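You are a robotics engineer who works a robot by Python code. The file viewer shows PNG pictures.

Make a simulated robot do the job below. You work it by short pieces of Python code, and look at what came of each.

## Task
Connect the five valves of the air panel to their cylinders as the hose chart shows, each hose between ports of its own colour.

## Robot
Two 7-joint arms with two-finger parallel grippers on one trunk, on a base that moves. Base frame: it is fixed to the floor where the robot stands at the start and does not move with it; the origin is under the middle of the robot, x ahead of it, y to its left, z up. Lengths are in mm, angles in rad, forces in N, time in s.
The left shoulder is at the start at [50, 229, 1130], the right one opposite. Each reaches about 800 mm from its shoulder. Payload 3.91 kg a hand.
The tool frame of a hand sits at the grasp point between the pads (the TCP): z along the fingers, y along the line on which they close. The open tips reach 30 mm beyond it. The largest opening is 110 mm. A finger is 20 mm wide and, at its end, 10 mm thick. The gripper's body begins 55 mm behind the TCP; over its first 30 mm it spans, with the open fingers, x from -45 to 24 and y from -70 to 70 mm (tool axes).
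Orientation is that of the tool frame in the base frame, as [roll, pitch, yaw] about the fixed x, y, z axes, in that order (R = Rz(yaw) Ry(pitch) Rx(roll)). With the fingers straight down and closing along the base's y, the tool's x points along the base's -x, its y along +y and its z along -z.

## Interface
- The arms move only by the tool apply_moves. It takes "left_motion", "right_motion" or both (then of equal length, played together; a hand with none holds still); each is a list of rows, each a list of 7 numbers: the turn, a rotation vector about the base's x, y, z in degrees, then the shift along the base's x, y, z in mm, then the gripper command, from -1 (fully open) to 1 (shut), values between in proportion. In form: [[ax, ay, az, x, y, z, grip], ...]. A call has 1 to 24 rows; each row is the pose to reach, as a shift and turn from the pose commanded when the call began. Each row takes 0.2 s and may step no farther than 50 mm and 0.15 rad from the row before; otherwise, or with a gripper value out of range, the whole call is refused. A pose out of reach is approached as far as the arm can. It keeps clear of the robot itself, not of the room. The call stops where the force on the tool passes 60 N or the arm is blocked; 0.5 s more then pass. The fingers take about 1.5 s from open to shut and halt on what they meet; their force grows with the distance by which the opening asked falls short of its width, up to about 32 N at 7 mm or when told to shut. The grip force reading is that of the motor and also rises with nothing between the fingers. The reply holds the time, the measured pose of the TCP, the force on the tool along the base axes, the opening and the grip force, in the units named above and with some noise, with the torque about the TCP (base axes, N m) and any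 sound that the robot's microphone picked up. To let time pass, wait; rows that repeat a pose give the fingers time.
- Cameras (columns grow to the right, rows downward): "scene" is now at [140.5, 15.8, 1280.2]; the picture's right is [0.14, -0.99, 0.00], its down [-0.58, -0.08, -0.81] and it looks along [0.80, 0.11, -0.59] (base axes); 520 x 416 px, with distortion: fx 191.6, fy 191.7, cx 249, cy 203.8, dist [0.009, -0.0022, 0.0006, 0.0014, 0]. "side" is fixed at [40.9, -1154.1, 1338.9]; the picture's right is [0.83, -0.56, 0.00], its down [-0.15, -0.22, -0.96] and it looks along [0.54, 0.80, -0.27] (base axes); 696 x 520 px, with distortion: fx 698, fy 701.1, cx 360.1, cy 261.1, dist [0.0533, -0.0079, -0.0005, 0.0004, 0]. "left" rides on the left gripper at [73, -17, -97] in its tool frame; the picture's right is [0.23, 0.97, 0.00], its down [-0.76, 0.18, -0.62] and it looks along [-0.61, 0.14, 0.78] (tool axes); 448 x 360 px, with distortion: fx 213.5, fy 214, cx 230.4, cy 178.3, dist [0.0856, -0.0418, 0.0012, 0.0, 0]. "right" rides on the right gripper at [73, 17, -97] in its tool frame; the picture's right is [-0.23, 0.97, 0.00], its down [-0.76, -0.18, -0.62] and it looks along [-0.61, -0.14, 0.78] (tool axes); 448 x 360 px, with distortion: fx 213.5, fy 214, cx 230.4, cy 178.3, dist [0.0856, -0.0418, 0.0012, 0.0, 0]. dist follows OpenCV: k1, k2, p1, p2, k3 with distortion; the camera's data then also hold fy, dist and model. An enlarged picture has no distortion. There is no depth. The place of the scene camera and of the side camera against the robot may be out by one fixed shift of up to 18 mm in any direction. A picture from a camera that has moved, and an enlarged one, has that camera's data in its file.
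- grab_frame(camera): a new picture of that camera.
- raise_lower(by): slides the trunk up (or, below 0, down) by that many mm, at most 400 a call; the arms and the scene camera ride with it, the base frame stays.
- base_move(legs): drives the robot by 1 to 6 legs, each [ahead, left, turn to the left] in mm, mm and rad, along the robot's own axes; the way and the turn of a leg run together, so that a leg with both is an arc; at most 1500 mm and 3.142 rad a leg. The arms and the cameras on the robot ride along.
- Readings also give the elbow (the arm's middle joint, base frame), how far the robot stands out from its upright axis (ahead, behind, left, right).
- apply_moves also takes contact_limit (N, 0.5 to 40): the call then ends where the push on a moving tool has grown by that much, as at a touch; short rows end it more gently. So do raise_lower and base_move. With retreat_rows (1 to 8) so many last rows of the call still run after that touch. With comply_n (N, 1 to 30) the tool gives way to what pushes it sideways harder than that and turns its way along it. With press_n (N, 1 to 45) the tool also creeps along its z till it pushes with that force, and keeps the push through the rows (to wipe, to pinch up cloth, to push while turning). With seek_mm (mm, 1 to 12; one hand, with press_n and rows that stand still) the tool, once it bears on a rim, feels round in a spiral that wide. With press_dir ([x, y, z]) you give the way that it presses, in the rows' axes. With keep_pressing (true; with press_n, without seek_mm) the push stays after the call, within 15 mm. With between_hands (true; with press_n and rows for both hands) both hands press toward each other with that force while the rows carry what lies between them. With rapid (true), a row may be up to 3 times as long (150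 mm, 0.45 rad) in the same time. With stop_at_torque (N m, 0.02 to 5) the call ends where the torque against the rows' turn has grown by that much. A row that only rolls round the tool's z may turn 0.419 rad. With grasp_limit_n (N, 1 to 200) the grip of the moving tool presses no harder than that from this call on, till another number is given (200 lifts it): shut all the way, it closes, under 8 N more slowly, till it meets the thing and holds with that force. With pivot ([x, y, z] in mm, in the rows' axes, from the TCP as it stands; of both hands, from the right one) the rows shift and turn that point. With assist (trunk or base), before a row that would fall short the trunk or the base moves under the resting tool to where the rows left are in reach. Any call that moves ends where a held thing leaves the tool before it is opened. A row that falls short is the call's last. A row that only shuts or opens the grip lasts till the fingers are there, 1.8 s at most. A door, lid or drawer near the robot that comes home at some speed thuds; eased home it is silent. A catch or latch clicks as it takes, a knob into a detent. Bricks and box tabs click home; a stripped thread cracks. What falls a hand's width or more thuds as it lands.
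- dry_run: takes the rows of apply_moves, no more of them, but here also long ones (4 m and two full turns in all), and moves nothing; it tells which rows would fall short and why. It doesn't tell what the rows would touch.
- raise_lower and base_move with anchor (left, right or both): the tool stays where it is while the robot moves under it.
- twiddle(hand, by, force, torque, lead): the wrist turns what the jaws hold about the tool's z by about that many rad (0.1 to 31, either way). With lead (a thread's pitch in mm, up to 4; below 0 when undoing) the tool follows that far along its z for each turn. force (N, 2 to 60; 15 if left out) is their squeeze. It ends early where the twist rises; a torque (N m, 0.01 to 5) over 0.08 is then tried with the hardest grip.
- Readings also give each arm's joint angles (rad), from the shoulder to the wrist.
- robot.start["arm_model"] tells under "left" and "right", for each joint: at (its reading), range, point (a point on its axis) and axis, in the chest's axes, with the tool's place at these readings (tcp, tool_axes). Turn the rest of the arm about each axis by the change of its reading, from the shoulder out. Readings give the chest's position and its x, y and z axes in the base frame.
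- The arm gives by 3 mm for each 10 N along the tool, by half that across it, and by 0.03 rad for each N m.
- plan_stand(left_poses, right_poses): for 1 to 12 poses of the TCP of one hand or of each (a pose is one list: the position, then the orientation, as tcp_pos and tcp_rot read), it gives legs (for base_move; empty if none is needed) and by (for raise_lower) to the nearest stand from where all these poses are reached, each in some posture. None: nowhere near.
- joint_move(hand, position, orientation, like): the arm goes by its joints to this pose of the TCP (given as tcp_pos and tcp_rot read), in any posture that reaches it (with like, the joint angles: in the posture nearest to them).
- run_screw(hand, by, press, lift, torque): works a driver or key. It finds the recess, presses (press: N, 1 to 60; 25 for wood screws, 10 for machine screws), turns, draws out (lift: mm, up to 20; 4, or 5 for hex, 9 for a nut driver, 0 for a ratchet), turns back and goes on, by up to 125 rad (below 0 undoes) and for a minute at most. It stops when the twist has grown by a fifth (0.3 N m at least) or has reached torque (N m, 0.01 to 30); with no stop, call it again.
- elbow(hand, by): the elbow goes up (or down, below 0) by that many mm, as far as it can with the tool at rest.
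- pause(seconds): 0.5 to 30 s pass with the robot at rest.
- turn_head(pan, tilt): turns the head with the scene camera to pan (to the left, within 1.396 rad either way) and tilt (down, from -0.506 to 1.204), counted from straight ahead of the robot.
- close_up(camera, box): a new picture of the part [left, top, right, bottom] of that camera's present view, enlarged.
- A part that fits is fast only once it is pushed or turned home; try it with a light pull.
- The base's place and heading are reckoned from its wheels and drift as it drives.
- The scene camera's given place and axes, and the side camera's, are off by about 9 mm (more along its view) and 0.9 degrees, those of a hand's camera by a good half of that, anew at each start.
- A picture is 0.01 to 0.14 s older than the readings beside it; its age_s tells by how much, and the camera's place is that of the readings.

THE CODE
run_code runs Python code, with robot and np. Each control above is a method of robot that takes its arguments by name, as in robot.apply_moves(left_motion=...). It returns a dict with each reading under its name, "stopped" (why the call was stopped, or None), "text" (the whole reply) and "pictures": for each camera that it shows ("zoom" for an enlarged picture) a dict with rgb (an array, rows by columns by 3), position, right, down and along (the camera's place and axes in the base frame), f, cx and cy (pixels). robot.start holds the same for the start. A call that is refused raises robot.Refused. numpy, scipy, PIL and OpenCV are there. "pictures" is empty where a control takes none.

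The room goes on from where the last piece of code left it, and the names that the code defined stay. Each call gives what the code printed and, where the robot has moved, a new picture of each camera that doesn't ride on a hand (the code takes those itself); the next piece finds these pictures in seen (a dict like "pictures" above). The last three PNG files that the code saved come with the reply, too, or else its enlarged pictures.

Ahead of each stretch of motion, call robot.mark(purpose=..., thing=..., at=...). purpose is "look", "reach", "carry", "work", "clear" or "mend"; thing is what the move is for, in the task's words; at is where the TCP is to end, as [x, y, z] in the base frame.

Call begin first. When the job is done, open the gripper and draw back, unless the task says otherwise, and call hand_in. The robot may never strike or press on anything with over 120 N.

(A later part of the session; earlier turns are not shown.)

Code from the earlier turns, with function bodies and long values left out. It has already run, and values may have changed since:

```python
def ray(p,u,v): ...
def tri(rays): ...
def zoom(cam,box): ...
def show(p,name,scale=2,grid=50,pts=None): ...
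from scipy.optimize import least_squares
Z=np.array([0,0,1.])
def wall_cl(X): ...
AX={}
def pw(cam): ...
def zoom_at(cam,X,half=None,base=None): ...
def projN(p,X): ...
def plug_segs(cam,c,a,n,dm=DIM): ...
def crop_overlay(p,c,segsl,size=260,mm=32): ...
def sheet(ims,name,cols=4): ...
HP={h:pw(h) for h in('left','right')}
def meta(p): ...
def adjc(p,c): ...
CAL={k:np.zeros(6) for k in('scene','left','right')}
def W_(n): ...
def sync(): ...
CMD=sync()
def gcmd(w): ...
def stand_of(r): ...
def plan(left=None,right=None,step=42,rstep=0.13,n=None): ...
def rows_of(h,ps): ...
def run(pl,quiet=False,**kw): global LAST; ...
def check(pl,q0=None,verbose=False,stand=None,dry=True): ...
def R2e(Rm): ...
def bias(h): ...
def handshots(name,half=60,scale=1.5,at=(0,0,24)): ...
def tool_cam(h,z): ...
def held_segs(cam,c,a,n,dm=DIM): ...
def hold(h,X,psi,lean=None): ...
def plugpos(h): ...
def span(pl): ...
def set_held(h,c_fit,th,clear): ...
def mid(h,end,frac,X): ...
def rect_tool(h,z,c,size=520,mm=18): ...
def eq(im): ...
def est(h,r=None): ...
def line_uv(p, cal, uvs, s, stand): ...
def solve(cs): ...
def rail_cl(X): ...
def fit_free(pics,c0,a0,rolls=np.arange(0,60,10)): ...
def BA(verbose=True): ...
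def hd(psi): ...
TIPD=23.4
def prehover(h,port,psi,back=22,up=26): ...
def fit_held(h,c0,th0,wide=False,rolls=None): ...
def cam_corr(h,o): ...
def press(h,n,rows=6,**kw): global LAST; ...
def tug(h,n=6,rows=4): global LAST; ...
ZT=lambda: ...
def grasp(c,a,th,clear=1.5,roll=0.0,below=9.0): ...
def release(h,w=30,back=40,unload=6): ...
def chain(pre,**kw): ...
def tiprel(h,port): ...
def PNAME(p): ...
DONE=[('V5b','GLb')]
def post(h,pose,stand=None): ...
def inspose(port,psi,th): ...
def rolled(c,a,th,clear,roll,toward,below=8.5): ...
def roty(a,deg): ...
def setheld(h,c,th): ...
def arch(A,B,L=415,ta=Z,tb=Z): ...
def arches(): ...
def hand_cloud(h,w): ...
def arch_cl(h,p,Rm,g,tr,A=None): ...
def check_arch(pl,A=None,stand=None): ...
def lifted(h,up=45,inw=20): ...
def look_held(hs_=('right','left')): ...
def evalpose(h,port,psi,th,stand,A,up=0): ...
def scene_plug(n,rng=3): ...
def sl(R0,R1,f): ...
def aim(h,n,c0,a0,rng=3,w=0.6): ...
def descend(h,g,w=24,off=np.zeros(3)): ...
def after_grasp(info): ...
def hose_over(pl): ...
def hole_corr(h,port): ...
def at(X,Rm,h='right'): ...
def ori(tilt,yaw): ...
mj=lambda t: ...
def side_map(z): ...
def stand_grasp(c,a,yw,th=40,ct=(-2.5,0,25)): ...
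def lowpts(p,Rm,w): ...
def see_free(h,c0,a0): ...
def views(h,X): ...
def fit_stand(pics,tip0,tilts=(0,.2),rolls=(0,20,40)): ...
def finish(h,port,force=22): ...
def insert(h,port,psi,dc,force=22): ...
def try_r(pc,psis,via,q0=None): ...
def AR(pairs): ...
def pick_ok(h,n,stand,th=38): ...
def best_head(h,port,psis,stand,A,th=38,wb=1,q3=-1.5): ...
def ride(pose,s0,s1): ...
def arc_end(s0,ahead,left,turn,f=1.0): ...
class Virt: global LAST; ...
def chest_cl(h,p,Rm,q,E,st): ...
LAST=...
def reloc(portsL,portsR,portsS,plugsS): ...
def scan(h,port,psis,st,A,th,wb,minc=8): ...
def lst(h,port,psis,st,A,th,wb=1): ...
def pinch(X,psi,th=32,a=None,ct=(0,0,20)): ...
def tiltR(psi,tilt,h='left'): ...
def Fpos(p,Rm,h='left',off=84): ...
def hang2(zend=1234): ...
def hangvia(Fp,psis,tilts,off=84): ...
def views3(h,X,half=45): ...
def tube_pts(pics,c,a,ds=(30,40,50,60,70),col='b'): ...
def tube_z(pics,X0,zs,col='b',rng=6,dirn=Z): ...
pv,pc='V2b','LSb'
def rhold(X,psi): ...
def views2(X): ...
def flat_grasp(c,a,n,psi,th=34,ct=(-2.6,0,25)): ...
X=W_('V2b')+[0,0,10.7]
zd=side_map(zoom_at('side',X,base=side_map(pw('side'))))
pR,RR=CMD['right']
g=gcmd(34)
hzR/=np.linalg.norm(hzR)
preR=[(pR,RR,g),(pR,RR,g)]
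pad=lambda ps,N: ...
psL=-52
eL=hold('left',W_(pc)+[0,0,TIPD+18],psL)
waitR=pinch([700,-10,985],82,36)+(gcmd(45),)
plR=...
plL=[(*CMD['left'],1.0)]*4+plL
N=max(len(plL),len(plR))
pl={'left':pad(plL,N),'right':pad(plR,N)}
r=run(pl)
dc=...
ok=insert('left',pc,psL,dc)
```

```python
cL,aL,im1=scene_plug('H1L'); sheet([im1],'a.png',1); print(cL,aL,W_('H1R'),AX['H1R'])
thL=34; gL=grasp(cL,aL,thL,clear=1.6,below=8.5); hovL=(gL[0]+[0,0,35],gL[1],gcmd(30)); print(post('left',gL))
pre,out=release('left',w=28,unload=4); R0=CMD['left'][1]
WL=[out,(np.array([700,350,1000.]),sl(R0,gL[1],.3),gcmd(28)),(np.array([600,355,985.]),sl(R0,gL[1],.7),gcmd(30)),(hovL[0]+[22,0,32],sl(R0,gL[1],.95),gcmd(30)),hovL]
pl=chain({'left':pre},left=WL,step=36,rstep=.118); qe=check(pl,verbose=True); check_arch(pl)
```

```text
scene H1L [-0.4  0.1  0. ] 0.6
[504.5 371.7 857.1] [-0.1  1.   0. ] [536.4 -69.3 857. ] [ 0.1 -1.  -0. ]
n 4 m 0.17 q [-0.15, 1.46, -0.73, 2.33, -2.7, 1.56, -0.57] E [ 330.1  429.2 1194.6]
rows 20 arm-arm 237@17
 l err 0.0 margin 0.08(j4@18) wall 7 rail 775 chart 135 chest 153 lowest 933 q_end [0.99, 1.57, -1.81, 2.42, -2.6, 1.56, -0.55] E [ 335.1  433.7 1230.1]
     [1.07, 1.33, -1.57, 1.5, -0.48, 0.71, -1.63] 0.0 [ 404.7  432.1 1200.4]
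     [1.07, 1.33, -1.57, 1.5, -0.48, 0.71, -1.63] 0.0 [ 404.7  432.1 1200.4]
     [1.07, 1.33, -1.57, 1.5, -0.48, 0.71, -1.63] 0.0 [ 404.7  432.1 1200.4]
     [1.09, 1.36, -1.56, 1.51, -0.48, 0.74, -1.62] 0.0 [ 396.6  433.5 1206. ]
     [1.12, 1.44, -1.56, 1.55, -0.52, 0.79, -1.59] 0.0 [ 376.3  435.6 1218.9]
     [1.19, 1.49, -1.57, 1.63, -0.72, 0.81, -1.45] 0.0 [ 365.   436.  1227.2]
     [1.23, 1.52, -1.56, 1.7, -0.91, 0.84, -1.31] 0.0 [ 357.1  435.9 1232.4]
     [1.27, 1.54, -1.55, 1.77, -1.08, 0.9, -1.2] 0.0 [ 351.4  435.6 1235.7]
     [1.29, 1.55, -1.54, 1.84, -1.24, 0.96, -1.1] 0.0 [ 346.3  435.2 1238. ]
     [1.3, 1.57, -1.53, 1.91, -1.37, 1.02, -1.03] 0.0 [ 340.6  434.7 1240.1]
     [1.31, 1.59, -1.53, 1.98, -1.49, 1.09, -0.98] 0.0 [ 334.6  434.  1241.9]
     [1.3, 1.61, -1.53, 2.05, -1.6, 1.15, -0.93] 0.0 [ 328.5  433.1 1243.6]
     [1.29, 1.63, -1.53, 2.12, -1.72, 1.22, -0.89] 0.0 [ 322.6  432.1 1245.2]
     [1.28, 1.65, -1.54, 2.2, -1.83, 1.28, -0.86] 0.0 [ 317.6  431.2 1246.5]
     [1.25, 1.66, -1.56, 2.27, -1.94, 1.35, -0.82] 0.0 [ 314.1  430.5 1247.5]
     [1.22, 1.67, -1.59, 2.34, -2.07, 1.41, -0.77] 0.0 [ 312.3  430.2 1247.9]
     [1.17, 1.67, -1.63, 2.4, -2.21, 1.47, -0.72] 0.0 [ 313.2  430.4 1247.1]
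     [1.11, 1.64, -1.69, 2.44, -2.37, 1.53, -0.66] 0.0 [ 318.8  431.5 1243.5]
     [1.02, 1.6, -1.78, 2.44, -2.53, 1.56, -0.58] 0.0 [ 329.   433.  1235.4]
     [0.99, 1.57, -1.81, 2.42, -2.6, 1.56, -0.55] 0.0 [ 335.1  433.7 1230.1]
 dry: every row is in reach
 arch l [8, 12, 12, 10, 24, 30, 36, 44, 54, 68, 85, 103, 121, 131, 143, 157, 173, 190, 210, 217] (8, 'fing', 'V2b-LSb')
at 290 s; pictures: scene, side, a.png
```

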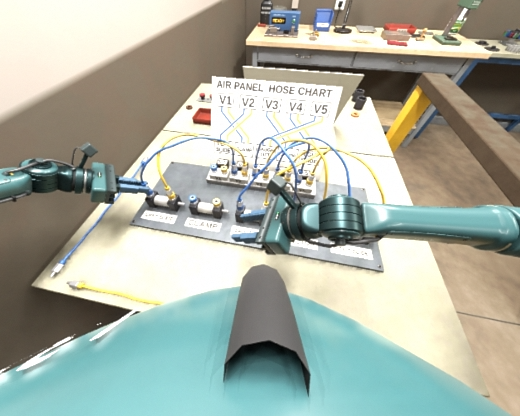

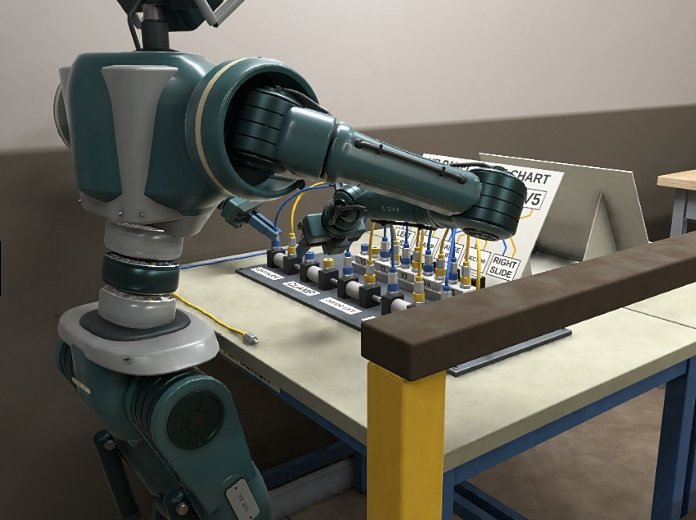

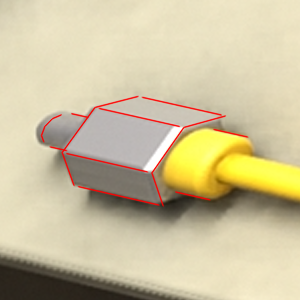

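```python
hovL=(gL[0]+[0,0,30],gL[1],gcmd(30))
WL=[out,(np.array([700,348,995.]),sl(R0,gL[1],.3),gcmd(28)),(np.array([600,355,970.]),sl(R0,gL[1],.7),gcmd(30)),(hovL[0]+[25,0,24],sl(R0,gL[1],.95),gcmd(30)),hovL]
pl=chain({'left':pre},left=WL,step=36,rstep=.118); qe=check(pl)
robot.mark(purpose='reach',thing='left plug of the last yellow hose',at=gL[0].round().tolist())
r=run(pl); CMD['left']=est('left')
cL2,aL2,im1=aim('left','H1L',cL,aL); sheet([im1],'a.png',1)
show(adjc(zoom('scene',[120,100,270,220]),CAL['scene']),'b.png',2); show(HP['right'],'c.png',2)
```

```text
rows 20 arm-arm 234@17
 l err 0.0 margin 0.10(j4@18) wall 7 rail 775 chart 135 chest 153 lowest 928 q_end [0.98, 1.56, -1.83, 2.41, -2.61, 1.55, -0.54] E [ 337.9  433.9 1227.9]
 dry: every row is in reach
t 295.1 stopped: None | base [364.8, -108.5, 0.171] chest [364.8, -108.8, 1245.4]
  l [503.7, 355.5, 915.3] F [-0.2, -0.1, 0.0] w 29.8 g 0.0 q [0.88, 1.57, -1.71, 2.42, -2.59, 1.55, -0.55] E [335.1, 434.4, 1230.0]
   ["left joints allow a turn about the tool's z of: [2.443, -3.491]"]
   err l [-1.6 -0.6  3. ] [-0.42, -0.17, 0.06]
 aim l H1L [0.5 0.9] yaw -0.2 z err 0.0
at 295 s; pictures: scene, side, a.png, b.png, c.png
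```

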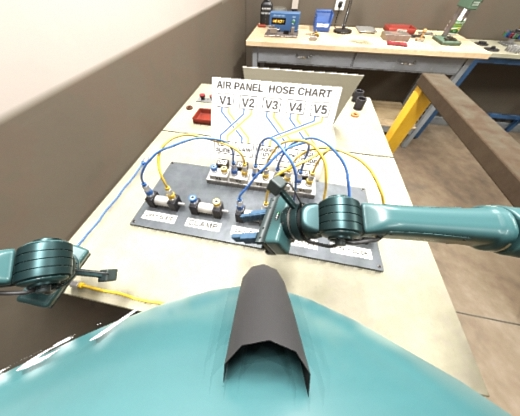

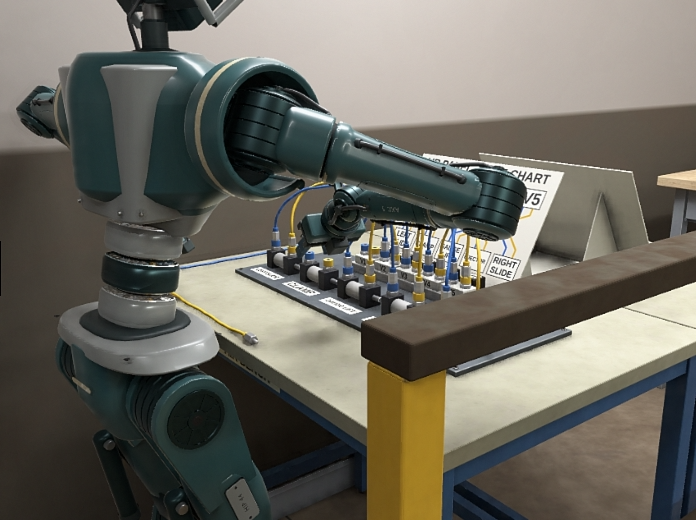

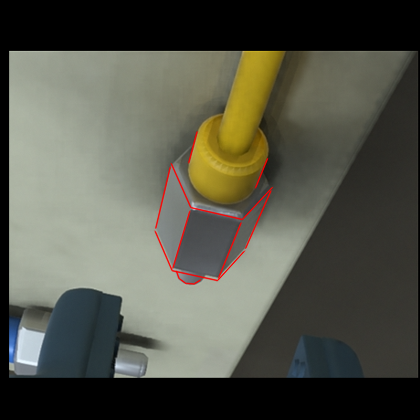

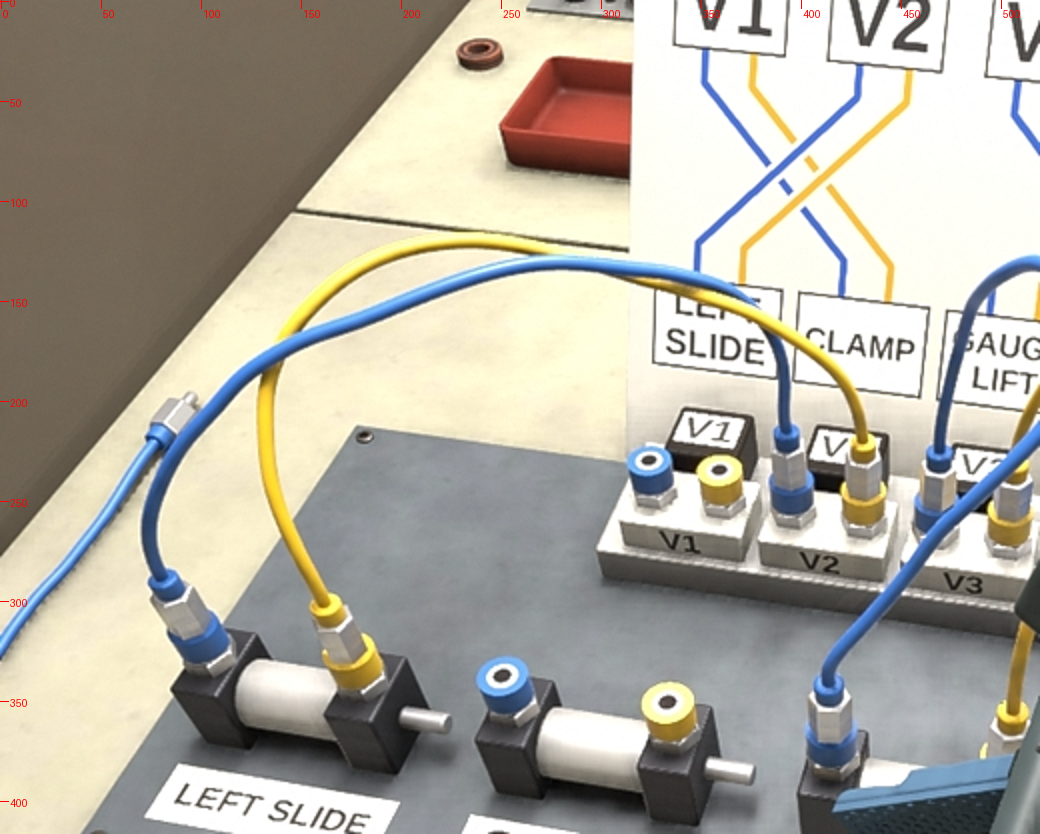

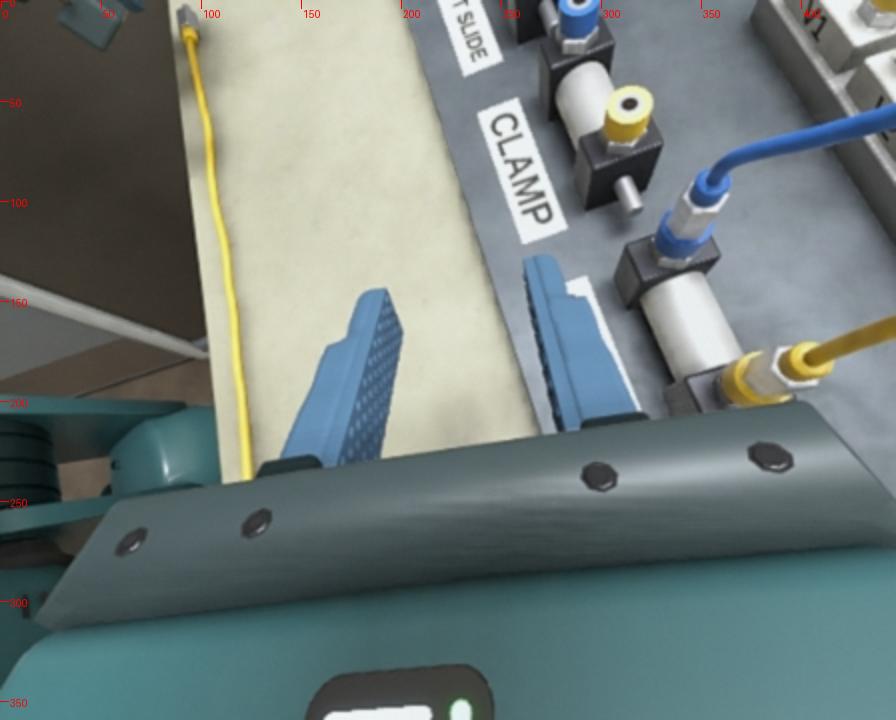

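```python
gL=grasp(cL2,aL2,thL,clear=1.6,below=8.5); seq=descend('left',gL,25); print(robot.dry_run(left_motion=rows_of('left',seq))['text'])
r=run({'left':seq}); after_grasp({'left':(cL2,thL)})
for psE,tl in((-100,46),(-115,44),(-115,36)):
    Nf=np.array([676,160,1240.])-hd(psE)*84
    WL=[lifted('left',35,6),at([585,345,990],tiltR(-92,74),'left'),at([665,305,1125],tiltR(-97,56),'left'),at(Nf+[-4,18,-30],tiltR(psE+4,tl+2),'left'),at(Nf,tiltR(psE,tl),'left')]
    p1=plan(left=WL,step=30,rstep=.1); print(psE,tl,Nf); q1=check(p1,verbose=(tl==44))
```

```text
every row is in reach
t 296.8 stopped: None | base [364.8, -108.5, 0.171] chest [364.7, -108.7, 1245.4]
  l [507.1, 354.9, 882.9] F [1.2, -0.5, -0.3] w 16.9 g 31.9 q [0.82, 1.49, -1.74, 2.33, -2.66, 1.51, -0.5] E [350.3, 433.3, 1210.2]
   ["left joints allow a turn about the tool's z of: [2.443, -3.491]"]
   err l [-0.8 -0.6  0.7] [0.05, 0.08, -0.3]
 held l c [-0.9  0.1 30.3] tilt 33.9 yaw 0.0 roll 0.0 score 3.4 tip [-20.3   0.2  43.4]
  expected [-0.4  0.  29. ] -> held [-0.4  0.  29.5] far corner below centre 8.3 depth 6.2
-100 46 [ 685.6  243.5 1240. ]
rows 17 arm-arm 228@4
 l err 0.2 margin 0.04(j4@2) wall 11 rail 774 chart 135 chest 149 lowest 909 q_end [2.21, 1.13, -1.67, 1.8, -1.01, 1.88, -1.06] E [ 448.8  413.9 1334.1]
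 dry: every row is in reach
-115 44 [ 706.9  238.1 1240. ]
rows 17 arm-arm 228@4
 l err 0.2 margin 0.04(j4@2) wall 11 rail 774 chart 135 chest 149 lowest 910 q_end [2.21, 1.04, -1.73, 1.69, -0.98, 1.88, -1.36] E [ 471.1  403.  1346.4]
     [0.84, 1.51, -1.73, 2.36, -2.64, 1.53, -0.5] 0.0 [ 347.   433.7 1217.9]
     [0.88, 1.57, -1.69, 2.44, -2.57, 1.57, -0.55] 0.0 [ 334.4  433.2 1231.5]
     [0.96, 1.63, -1.61, 2.48, -2.43, 1.55, -0.66] 0.2 [ 321.2  431.5 1244.4]
     [1.03, 1.64, -1.54, 2.47, -2.27, 1.56, -0.75] 0.1 [ 319.5  431.2 1247.3]
     [1.1, 1.63, -1.46, 2.43, -2.13, 1.58, -0.83] 0.0 [ 324.4  432.1 1246.2]
     [1.16, 1.6, -1.4, 2.39, -1.99, 1.61, -0.9] 0.0 [ 331.7  433.2 1244.6]
     [1.23, 1.58, -1.33, 2.34, -1.86, 1.65, -0.96] 0.0 [ 339.5  434.2 1243.8]
     [1.28, 1.54, -1.28, 2.29, -1.75, 1.7, -1.01] 0.0 [ 350.5  435.2 1242.8]
     [1.34, 1.49, -1.23, 2.23, -1.65, 1.75, -1.05] 0.0 [ 364.3  436.  1242.2]
     [1.4, 1.44, -1.19, 2.16, -1.56, 1.81, -1.07] 0.0 [ 380.3  436.1 1242.6]
     [1.47, 1.39, -1.18, 2.09, -1.47, 1.85, -1.09] 0.0 [ 397.6  435.3 1245.3]
     [1.57, 1.33, -1.21, 2.01, -1.39, 1.89, -1.11] 0.1 [ 415.4  433.4 1252.6]
     [1.72, 1.26, -1.31, 1.93, -1.31, 1.9, -1.16] 0.2 [ 433.7  429.7 1267. ]
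     [1.87, 1.2, -1.43, 1.85, -1.22, 1.9, -1.22] 0.2 [ 449.4  424.2 1286.5]
     [2.0, 1.13, -1.54, 1.77, -1.12, 1.89, -1.28] 0.2 [ 461.8  417.  1308.1]
     [2.12, 1.07, -1.65, 1.71, -1.03, 1.89, -1.33] 0.2 [ 470.4  408.1 1332. ]
     [2.21, 1.04, -1.73, 1.69, -0.98, 1.88, -1.36] 0.1 [ 471.1  403.  1346.4]
 dry: every row is in reach
-115 36 [ 706.9  238.1 1240. ]
rows 18 arm-arm 228@4
 l err 0.2 margin 0.04(j4@2) wall 11 rail 774 chart 135 chest 149 lowest 909 q_end [2.15, 1.05, -1.71, 1.61, -0.89, 1.88, -1.4] E [ 471.8  406.  1337.1]
 dry: every row is in reach
at 297 s; pictures: scene, side, a.png
```

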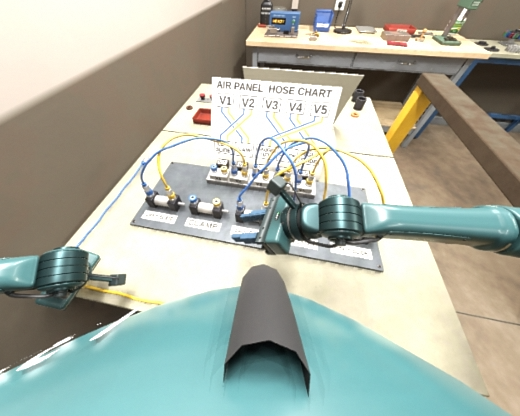

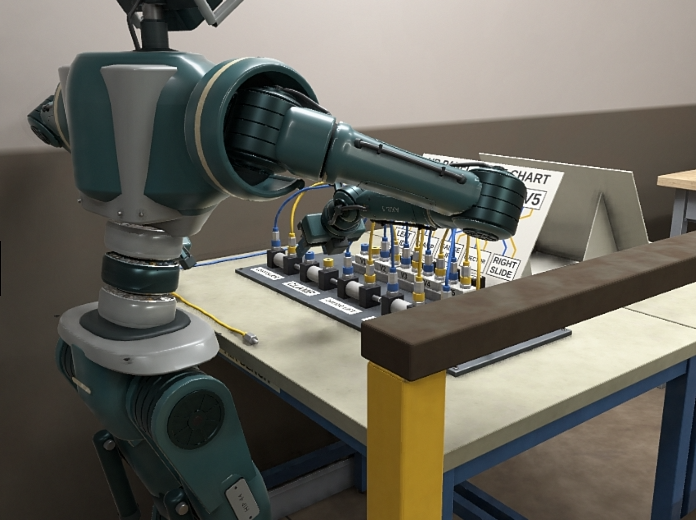

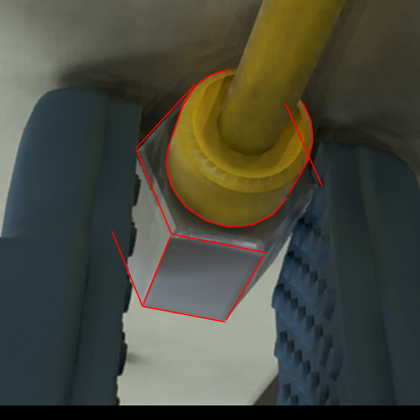

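```python
psE,tl=-115,43; Nf=np.array([670,165,1240.])-hd(psE)*84
WL=[(CMD['left'][0]+[6,-3,20],CMD['left'][1],1.0),at([590,345,925],tiltR(-91,78),'left'),at([665,310,1070],tiltR(-97,58),'left'),at(Nf+[-4,20,-40],tiltR(psE+5,tl+3),'left'),at(Nf,tiltR(psE,tl),'left')]
p1=plan(left=WL,step=28,rstep=.1); q1=check(p1); check_arch(p1)
robot.mark(purpose='carry',thing='yellow hose, lifted to bring its free plug to the right hand',at=WL[-1][0].round().tolist())
r=run(p1); o=look_held(('left',)); sheet([HP['left']['rgb'],HP['right']['rgb']],'b.png',2)
```

```text
rows 19 arm-arm 203@4
 l err 0.3 margin 0.11(j6@15) wall 12 rail 765 chart 135 chest 153 lowest 908 q_end [2.22, 1.06, -1.75, 1.69, -0.96, 1.88, -1.38] E [ 464.   405.9 1345. ]
 dry: every row is in reach
 arch l [215, 202, 180, 158, 138, 126, 118, 115, 116, 120, 118, 120, 125, 133, 144, 157, 173, 189, 196] (115, 'body', 'V2b-LSb')
t 301.1 stopped: None | base [364.9, -108.5, 0.171] chest [364.7, -108.8, 1245.6]
  l [705.2, 249.0, 1269.5] F [-0.9, -0.4, -0.6] w 16.9 g 31.8 q [1.95, 1.05, -1.39, 1.68, -1.05, 2.0, -1.31] E [482.3, 406.7, 1312.0]
   ["left joints allow a turn about the tool's z of: [1.571, -4.538]"]
   err l [ 2.9 -0.1  1.5] [-0.21, 0.15, -0.39]
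 held l c [-1.7  0.3 31.6] tilt 32.8 yaw 0.2 roll 0.0 score 3.95 tip [-21.4   0.4  44.3]
at 302 s; pictures: scene, side, a.png, b.png
```

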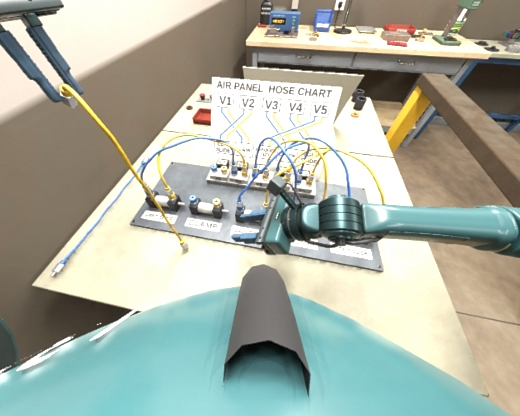

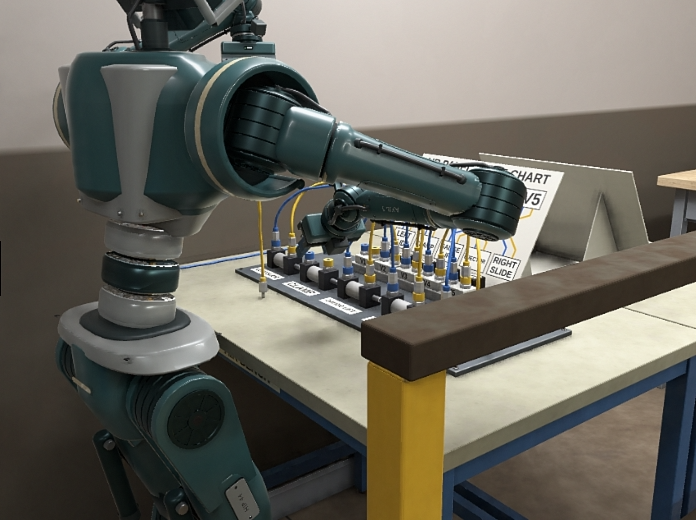

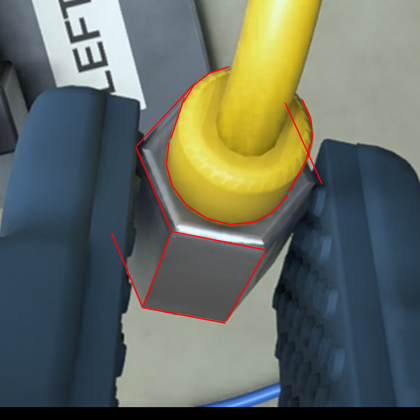

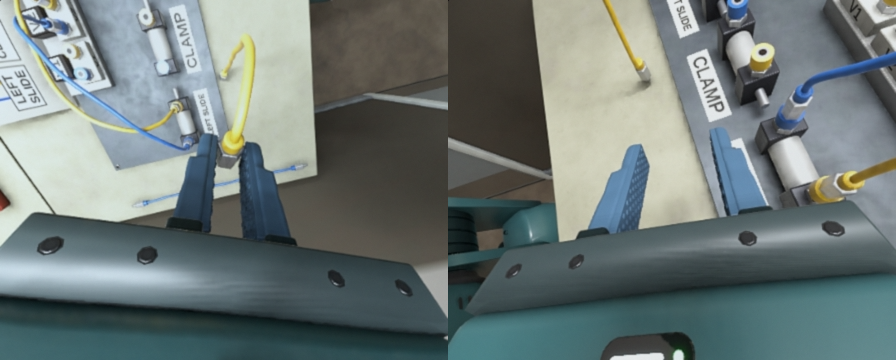

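```python
zL=adjc(zoom('left',[0,0,230,185]),CAL['left']); zS=adjc(zoom('scene',[120,100,270,220]),CAL['scene'])
show(zL,'a.png',2.2,grid=25); 
S2=adjc(pw('scene'),CAL['scene']); Sd=side_map(pw('side')); HR=adjc(pw('right'),CAL['right'])
X=tri([ray(S2,185,246),ray(Sd,263,288),ray(HR,195,74)]); X=X[0] if isinstance(X,tuple) else X; print(X)
Vw=views3('right',X+[0,0,30],60)
cF,aF,nF,ims=fit_free(Vw,X,np.array([0.1,-.1,-1])); print('tip',cF+aF*TIPD)
TP=tube_z(Vw,cF-aF*20,np.arange(912,956,8),col='y',dirn=-aF*.7+Z*.3); print(TP)
sheet([crop_overlay(p_,TP[1],[(TP[i],TP[i+1],1) for i in range(len(TP)-1)]+plug_segs(p_['position'],cF,aF,nF),450,70) for p_ in Vw],'b.png',3)
```

```text
[667.4 152.8 873.2]
fit [670.3 155.1 912. ] [0.13, -0.056, -0.99] [0.91, -0.39, 0.14] offs [-0.9 -0.4  1.2 -0.4] -7.589906884852169
tip [673.3 153.8 888.8]
[[675.5 161.4 912. ]
 [678.1 166.5 920. ]
 [679.9 171.4 928. ]
 [680.2 172.6 936. ]
 [680.4 173.2 944. ]
 [681.5 174.7 952. ]]
at 303 s; pictures: a.png, b.png
```

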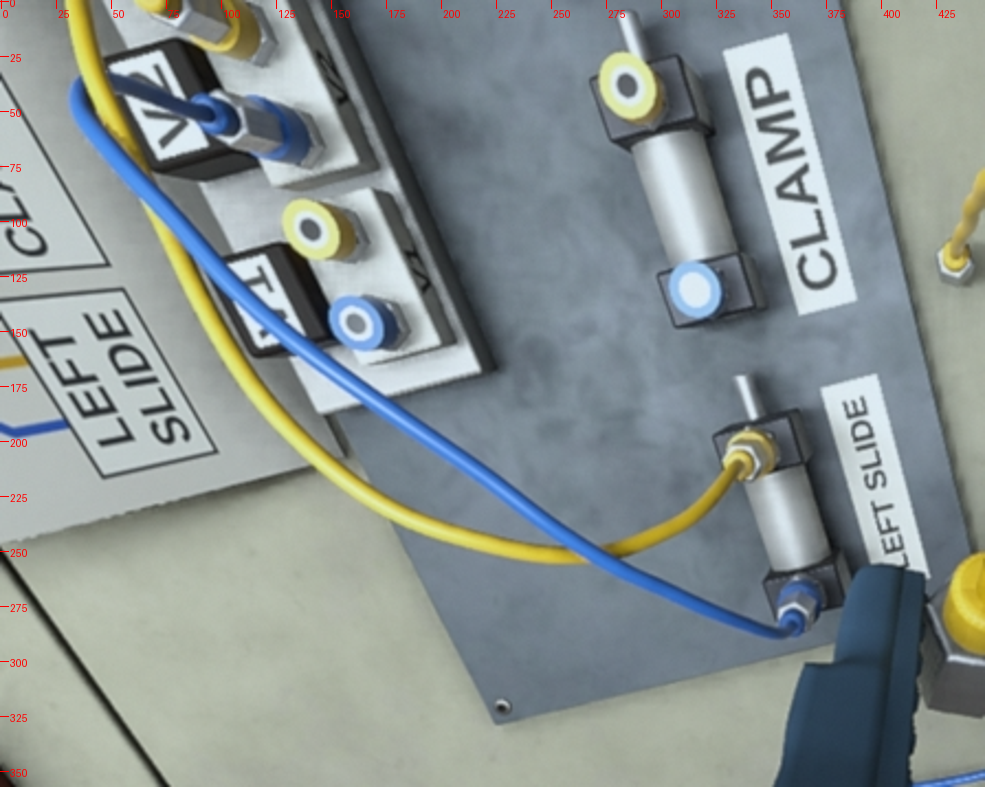

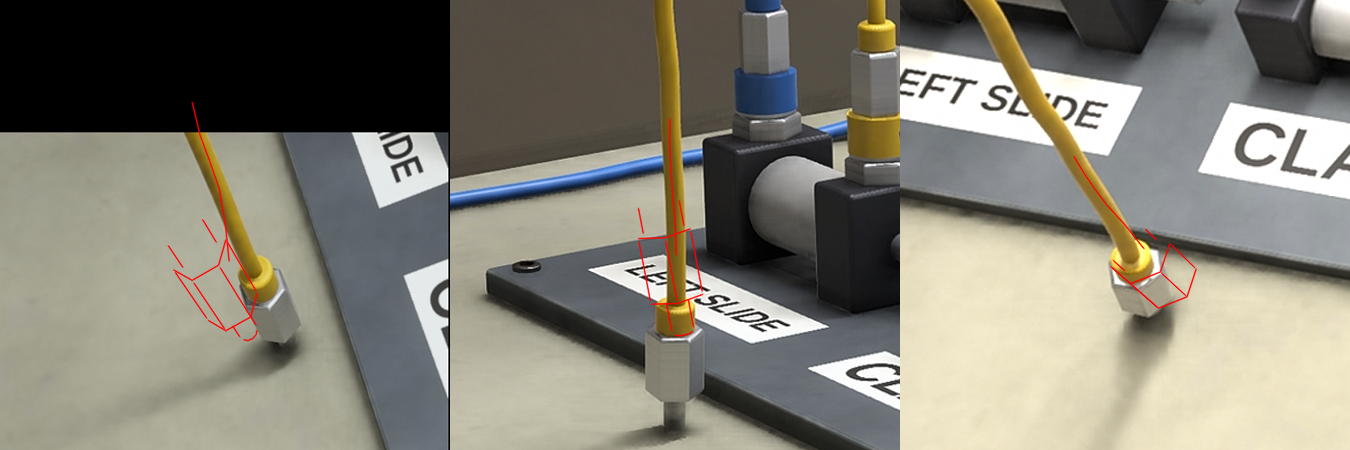

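```python
sync(); S2=adjc(pw('scene'),CAL['scene']); Sd=side_map(pw('side')); HR=adjc(HP['right'],CAL['right'])
Vw=views3('right',X+[0,0,25],60)
cF,aF,nF,ims=fit_stand(Vw,np.array([X[0]+3,X[1],ZT()+1]))
TP=tube_z(Vw,cF-aF*20,np.arange(912,956,8),col='y',dirn=-aF*.7+Z*.3); print(TP)
sheet([crop_overlay(p_,TP[0],[(TP[i],TP[i+1],1) for i in range(len(TP)-1)]+plug_segs(p_['position'],cF,aF,nF),450,70) for p_ in Vw],'b.png',3)
from scipy.interpolate import BSpline
def fit_arch(pa,pb,views,L=415):
    A_,B_=W_(pa)+[0,0,31],W_(pb)+[0,0,31]; C0=arch(A_,B_); k=3; n=8; t=np.r_[[0]*k,np.linspace(0,1,n-k+1),[1]*k]; u=np.linspace(0,1,121); M=BSpline.design_matrix(u*.999999,t,k).toarray()
    P0=C0[np.round(np.array([7,14,26,33])).astype(int)]
    def cv(x): return M@np.r_[[A_,A_+Z*22],x.reshape(4,3),[B_+Z*22,B_]]
    def res(x):
        C=cv(x); r=[]
        for p,pts in views:
            uv=projN(p,C); a,b=uv[:-1],uv[1:]; d=b-a
            for q in np.array(pts,float):
                s=np.clip(((q-a)*d).sum(1)/((d*d).sum(1)+1e-9),0,1); r.append(np.linalg.norm(a+d*s[:,None]-q,axis=1).min())
        return np.r_[r,(np.linalg.norm(np.diff(C,axis=0),axis=1).sum()-L)*.1,.02*np.diff(x.reshape(4,3),2,axis=0).ravel()]
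    s=least_squares(res,P0.ravel()); C=cv(s.x); print(pa,'rms px',np.sqrt(np.mean(s.fun**2)).round(1),'len',np.linalg.norm(np.diff(C,axis=0),axis=1).sum().round()); return C[::3]
yL=[(78,0),(90,80),(120,130),(160,205),(200,295),(250,390),(320,465),(400,518),(480,545),(560,555),(630,545),(690,515),(725,478)]
bL=[(190,108),(140,88),(100,75),(78,90),(85,125),(130,175),(200,245),(280,325),(360,385),(450,450),(540,520),(620,570),(700,608),(770,632)]
yS=[(862,435),(850,395),(815,355),(760,325),(700,295),(620,272),(540,250),(480,240),(400,250),(340,280),(295,325),(268,390),(268,460),(290,530),(318,590)]
bS=[(787,425),(785,380),(772,335),(745,300),(690,278),(630,267),(560,262),(480,275),(400,302),(330,328),(270,352),(215,405),(170,465),(150,530),(160,570)]
ARC={}
ARC['V2y-LSy']=fit_arch('V2y','LSy',[(zL,np.array(yL)/2.2-.5),(zS,np.array(yS)/2-.5)])
ARC['V2b-LSb']=fit_arch('V2b','LSb',[(zL,np.array(bL)/2.2-.5),(zS,np.array(bS)/2-.5)])
for k_,C in ARC.items(): print(k_,C[::4].round().astype(int).tolist())
```

```text
fit [670.1 166.6 870.5] [0.204, -0.384, -0.901] [-0.91, 0.27, -0.32] offs [-0.3 -1.3  0.2  0.6] -4.932592141788676
[[662.4 181.  912. ]
 [661.2 183.3 920. ]
 [660.  185.6 928. ]
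 [658.7 188.  936. ]
 [657.5 190.3 944. ]
 [656.3 192.6 952. ]]
V2y rms px 1.4 len 403.0
V2b rms px 1.5 len 407.0
V2y-LSy [[948, 54, 956], [951, 58, 981], [951, 71, 998], [940, 99, 1019], [926, 136, 1040], [914, 176, 1056], [895, 212, 1064], [860, 239, 1064], [822, 251, 1043], [798, 248, 999], [790, 243, 956]]
V2b-LSb [[946, 90, 956], [946, 88, 992], [940, 94, 1026], [924, 119, 1049], [903, 151, 1061], [882, 179, 1065], [861, 206, 1064], [837, 239, 1057], [813, 274, 1036], [793, 304, 996], [785, 317, 956]]
at 303 s; pictures: b.png
```

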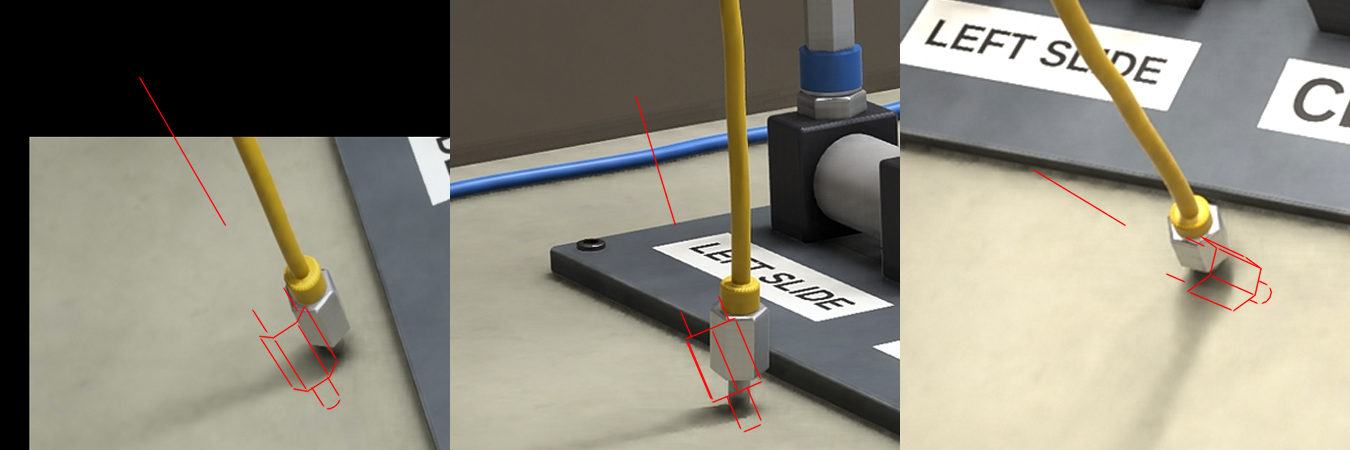

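```python
_arches0=arches
def arches():
    A={a+'-'+b:arch(W_(a)+[0,0,31],W_(b)+[0,0,31]) for a,b in DONE}; A.update(ARC); return A
ims=[]
for i in range(3):
    zd=side_map(zoom_at('side',np.array([678,168,890.]),base=Sd)); ims.append(crop_overlay(zd,np.array([678,168,880.]),[],300,45))
sheet(ims,'a.png',3)
Vw=views3('right',np.array([680,170,895.]),60)
cF,aF,nF,ims=fit_stand(Vw,np.array([681,171,ZT()+2]))
TP=tube_z(Vw,cF-aF*20,np.arange(912,956,8),col='y',dirn=-aF*.7+Z*.3); print(TP)
sheet([crop_overlay(p_,TP[0],[(TP[i],TP[i+1],1) for i in range(len(TP)-1)]+plug_segs(p_['position'],cF,aF,nF),450,70) for p_ in Vw],'b.png',3)
A=arches(); st=stand_of(LAST)
for port in('V1y','V1b'):
    for th in(32,):
        for psi in range(-100,-59,5):
            o=best_head('left',port,[psi],st,A,th,q3=-1.6); print(port,th,o[0] if o else psi)
```

```text
fit [679.8 174.7 874.1] [-0.062, -0.041, -0.997] [-0.6, 0.8, 0.0] offs [-0.1 -1.1  1.3  1. ] -10.22399649208242
[[680.3 172.8 912. ]
 [680.1 172.  920. ]
 [680.  171.7 928. ]
 [679.9 171.7 936. ]
 [679.7 171.9 944. ]
 [679.6 171.7 952. ]]
V1y 32 -100
V1y 32 -95
V1y 32 -90
V1y 32 (2, -85, 'fore', 'V2b-LSb', [1.2, 0.4, -1.6, 0.5, -0.6, 1.3, -1.8], [635.0, 265.0, 1149.0])
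V1y 32 (4, -80, 'fore', 'V2b-LSb', [1.2, 0.5, -1.6, 0.7, -0.6, 1.2, -1.7], [616.0, 296.0, 1150.0])
V1y 32 (2, -75, 'fore', 'V2b-LSb', [1.3, 0.6, -1.6, 0.8, -0.5, 1.0, -1.7], [604.0, 316.0, 1159.0])
V1y 32 (-4, -70, 'fore', 'V2b-LSb', [1.2, 0.6, -1.6, 1.0, -0.5, 0.9, -1.6], [591.0, 331.0, 1160.0])
V1y 32 (-12, -65, 'fore', 'V2b-LSb', [1.2, 0.7, -1.6, 1.1, -0.5, 0.7, -1.5], [580.0, 342.0, 1161.0])
V1y 32 (-23, -60, 'fore', 'V2b-LSb', [1.2, 0.7, -1.6, 1.2, -0.6, 0.6, -1.4], [570.0, 351.0, 1161.0])
V1b 32 -100
V1b 32 -95
V1b 32 -90
V1b 32 -85
V1b 32 (22, -80, 'fore', 'V2b-LSb', [1.2, 0.5, -1.6, 0.5, -0.5, 1.3, -1.8], [618.0, 294.0, 1153.0])
V1b 32 (23, -75, 'fore', 'V2b-LSb', [1.2, 0.6, -1.6, 0.7, -0.5, 1.1, -1.7], [600.0, 319.0, 1154.0])
V1b 32 (18, -70, 'fore', 'V2b-LSb', [1.2, 0.6, -1.6, 0.9, -0.5, 1.0, -1.6], [585.0, 335.0, 1155.0])
V1b 32 (11, -65, 'fore', 'V2b-LSb', [1.2, 0.7, -1.6, 1.0, -0.6, 0.8, -1.5], [571.0, 348.0, 1155.0])
V1b 32 (0, -60, 'wrist', 'V2b-LSb', [1.2, 0.8, -1.5, 1.1, -0.6, 0.7, -1.5], [560.0, 358.0, 1155.0])
at 303 s; pictures: a.png, b.png
```

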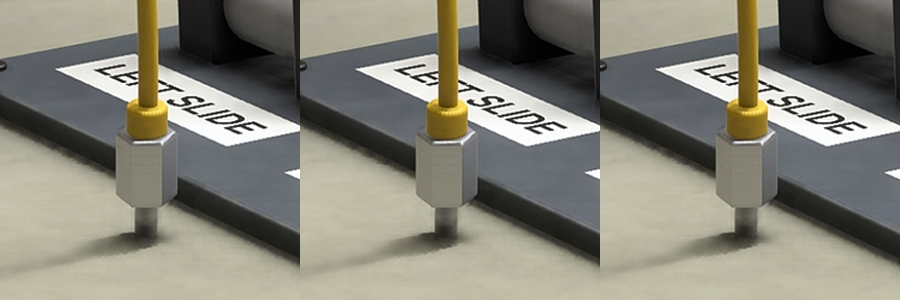

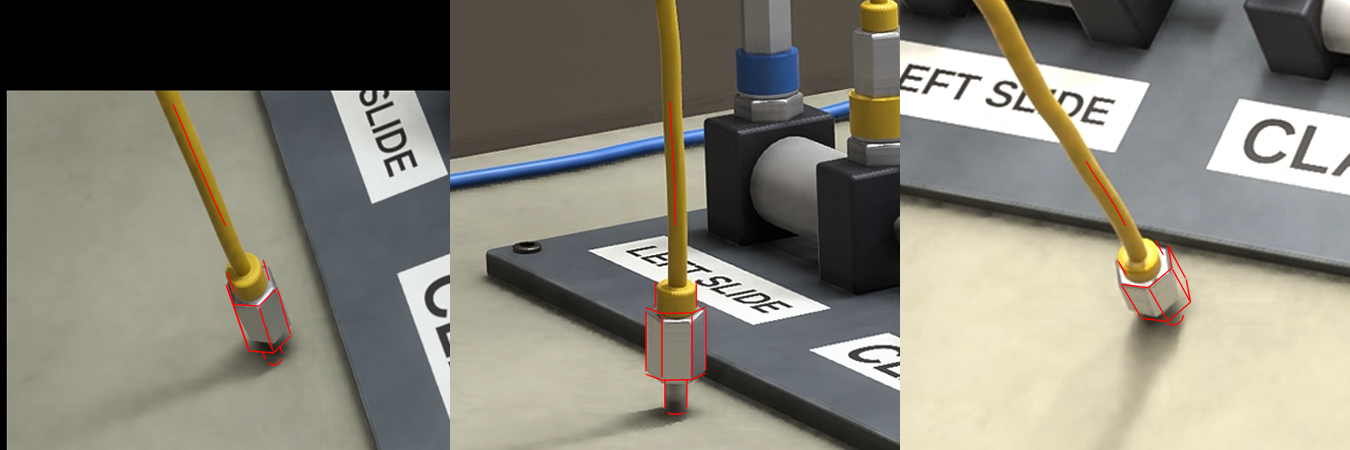

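```python
psP=83; XP=np.array([676,166,929.]); gP=pinch(XP,psP,36); hzR=gP[1][:,2]*[1,1,0]; hzR/=np.linalg.norm(hzR)
plR=plan(right=[(np.array([683,60,965.]),gP[1],gcmd(42)),(gP[0]-hzR*42+[0,0,2],gP[1],gcmd(38))],step=28)['right']
pL,RL=CMD['left']; plL=[(pL-[0,0,z],RL,1.0) for z in(2,5,7)]
pl={'right':plR,'left':pad(plL,len(plR))}; check(pl); check_arch(pl)
robot.mark(purpose='reach',thing='yellow hose, just above its free plug',at=gP[0].round().tolist())
r=run(pl)
S2=adjc(pw('scene'),CAL['scene']); Vw=views3('right',np.array([676,166,895.]),75)
sheet([crop_overlay(p_,np.array([676,166,895.]),[],450,70) for p_ in Vw],'b.png',3)
```

```text
rows 7 arm-arm 202@6
 r err 0.0 margin 0.31(j5@6) wall 391 rail 56 chart 135 chest 103 lowest 946 q_end [0.98, 0.26, -1.63, 1.85, -2.56, 0.65, 0.48] E [ 712.5 -341.4 1075. ]
 l err 0.2 margin 0.12(j6@0) wall 47 rail 775 chart 135 chest 230 lowest 1218 q_end [2.35, 1.05, -1.94, 1.71, -0.92, 1.81, -1.42] E [ 454.3  402.8 1360.7]
 dry: every row is in reach
 arch r [65, 65, 70, 69, 71, 76, 79] (65, 'body', 'V5y-GLy')
 arch l [209, 206, 204, 204, 204, 204, 204] (204, 'fing', 'V2b-LSb')
t 304.5 stopped: None | base [364.8, -108.5, 0.171] chest [364.8, -108.8, 1245.4]
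  r [672.9, 108.0, 943.3] F [-0.3, -0.2, 0.0] w 38.6 g 0.0 q [0.99, 0.26, -1.63, 1.84, -2.53, 0.64, 0.46] E [712.9, -341.1, 1079.1]
  l [704.0, 249.5, 1261.6] F [0.8, -0.3, -1.1] w 16.9 g 32.2 q [1.97, 1.06, -1.44, 1.69, -1.04, 1.97, -1.32] E [479.2, 410.8, 1316.7]
   ["left joints allow a turn about the tool's z of: [1.571, -4.538]", "right joints allow a turn about the tool's z of: [2.618, -4.189]"]
   err r [ 1.7 -1.2  0.5] [-0.15, 0.3, 0.49]
   err l [ 1.3  0.6 -0.3] [-0.29, 0.19, -0.34]
at 305 s; pictures: scene, side, b.png
```

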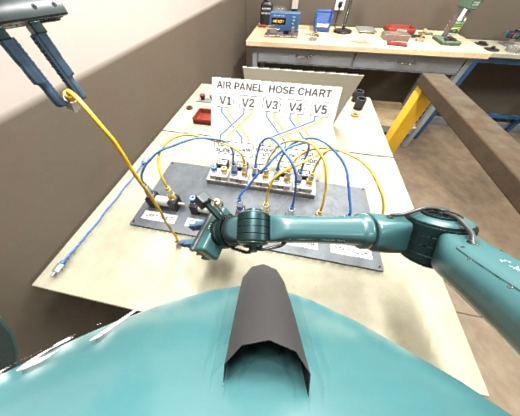

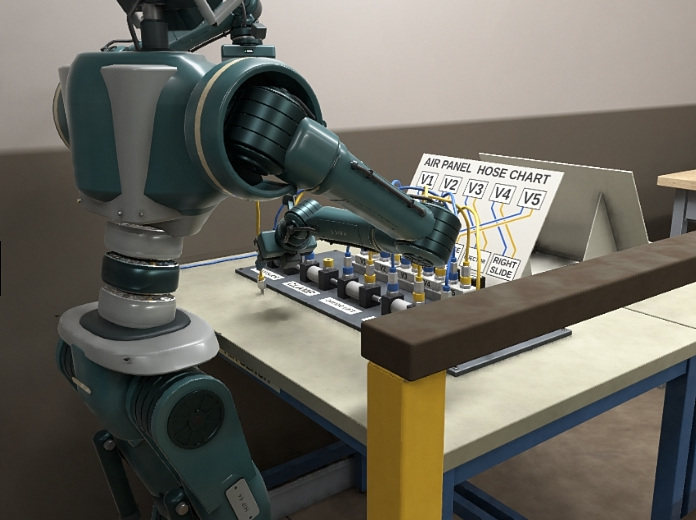

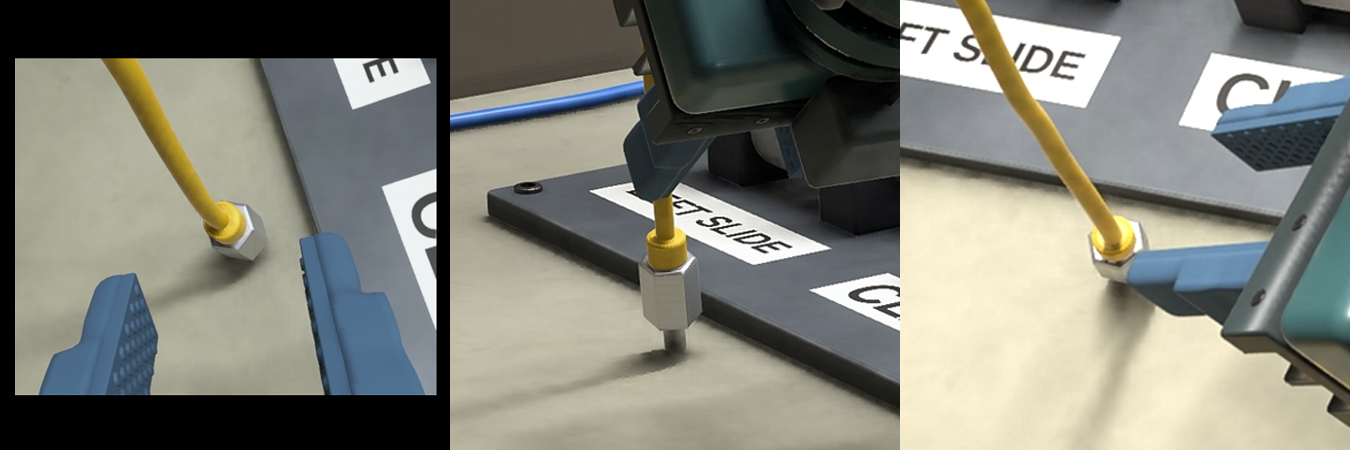

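```python
cF,aF,nF,ims=fit_stand(Vw,np.array([678,175,ZT()+1]))
TP=tube_z([Vw[0],Vw[2]],cF-aF*20,np.arange(905,950,8),col='y',dirn=-aF*.7+Z*.3); print(TP)
sheet([crop_overlay(p_,TP[0],[(TP[i],TP[i+1],1) for i in range(len(TP)-1)]+plug_segs(p_['position'],cF,aF,nF),450,70) for p_ in Vw],'b.png',3)
```

```text
fit [676.4 173.1 872.6] [0.095, 0.103, -0.99] [-0.63, 0.78, 0.02] offs [-0.3  0.4  0.9 -0.2] -10.882281678109399
[[672.4 168.4 905. ]
 [671.7 167.8 913. ]
 [671.1 166.9 921. ]
 [670.5 166.5 929. ]
 [670.  166.4 937. ]
 [669.7 166.2 945. ]]
at 305 s; pictures: b.png
```

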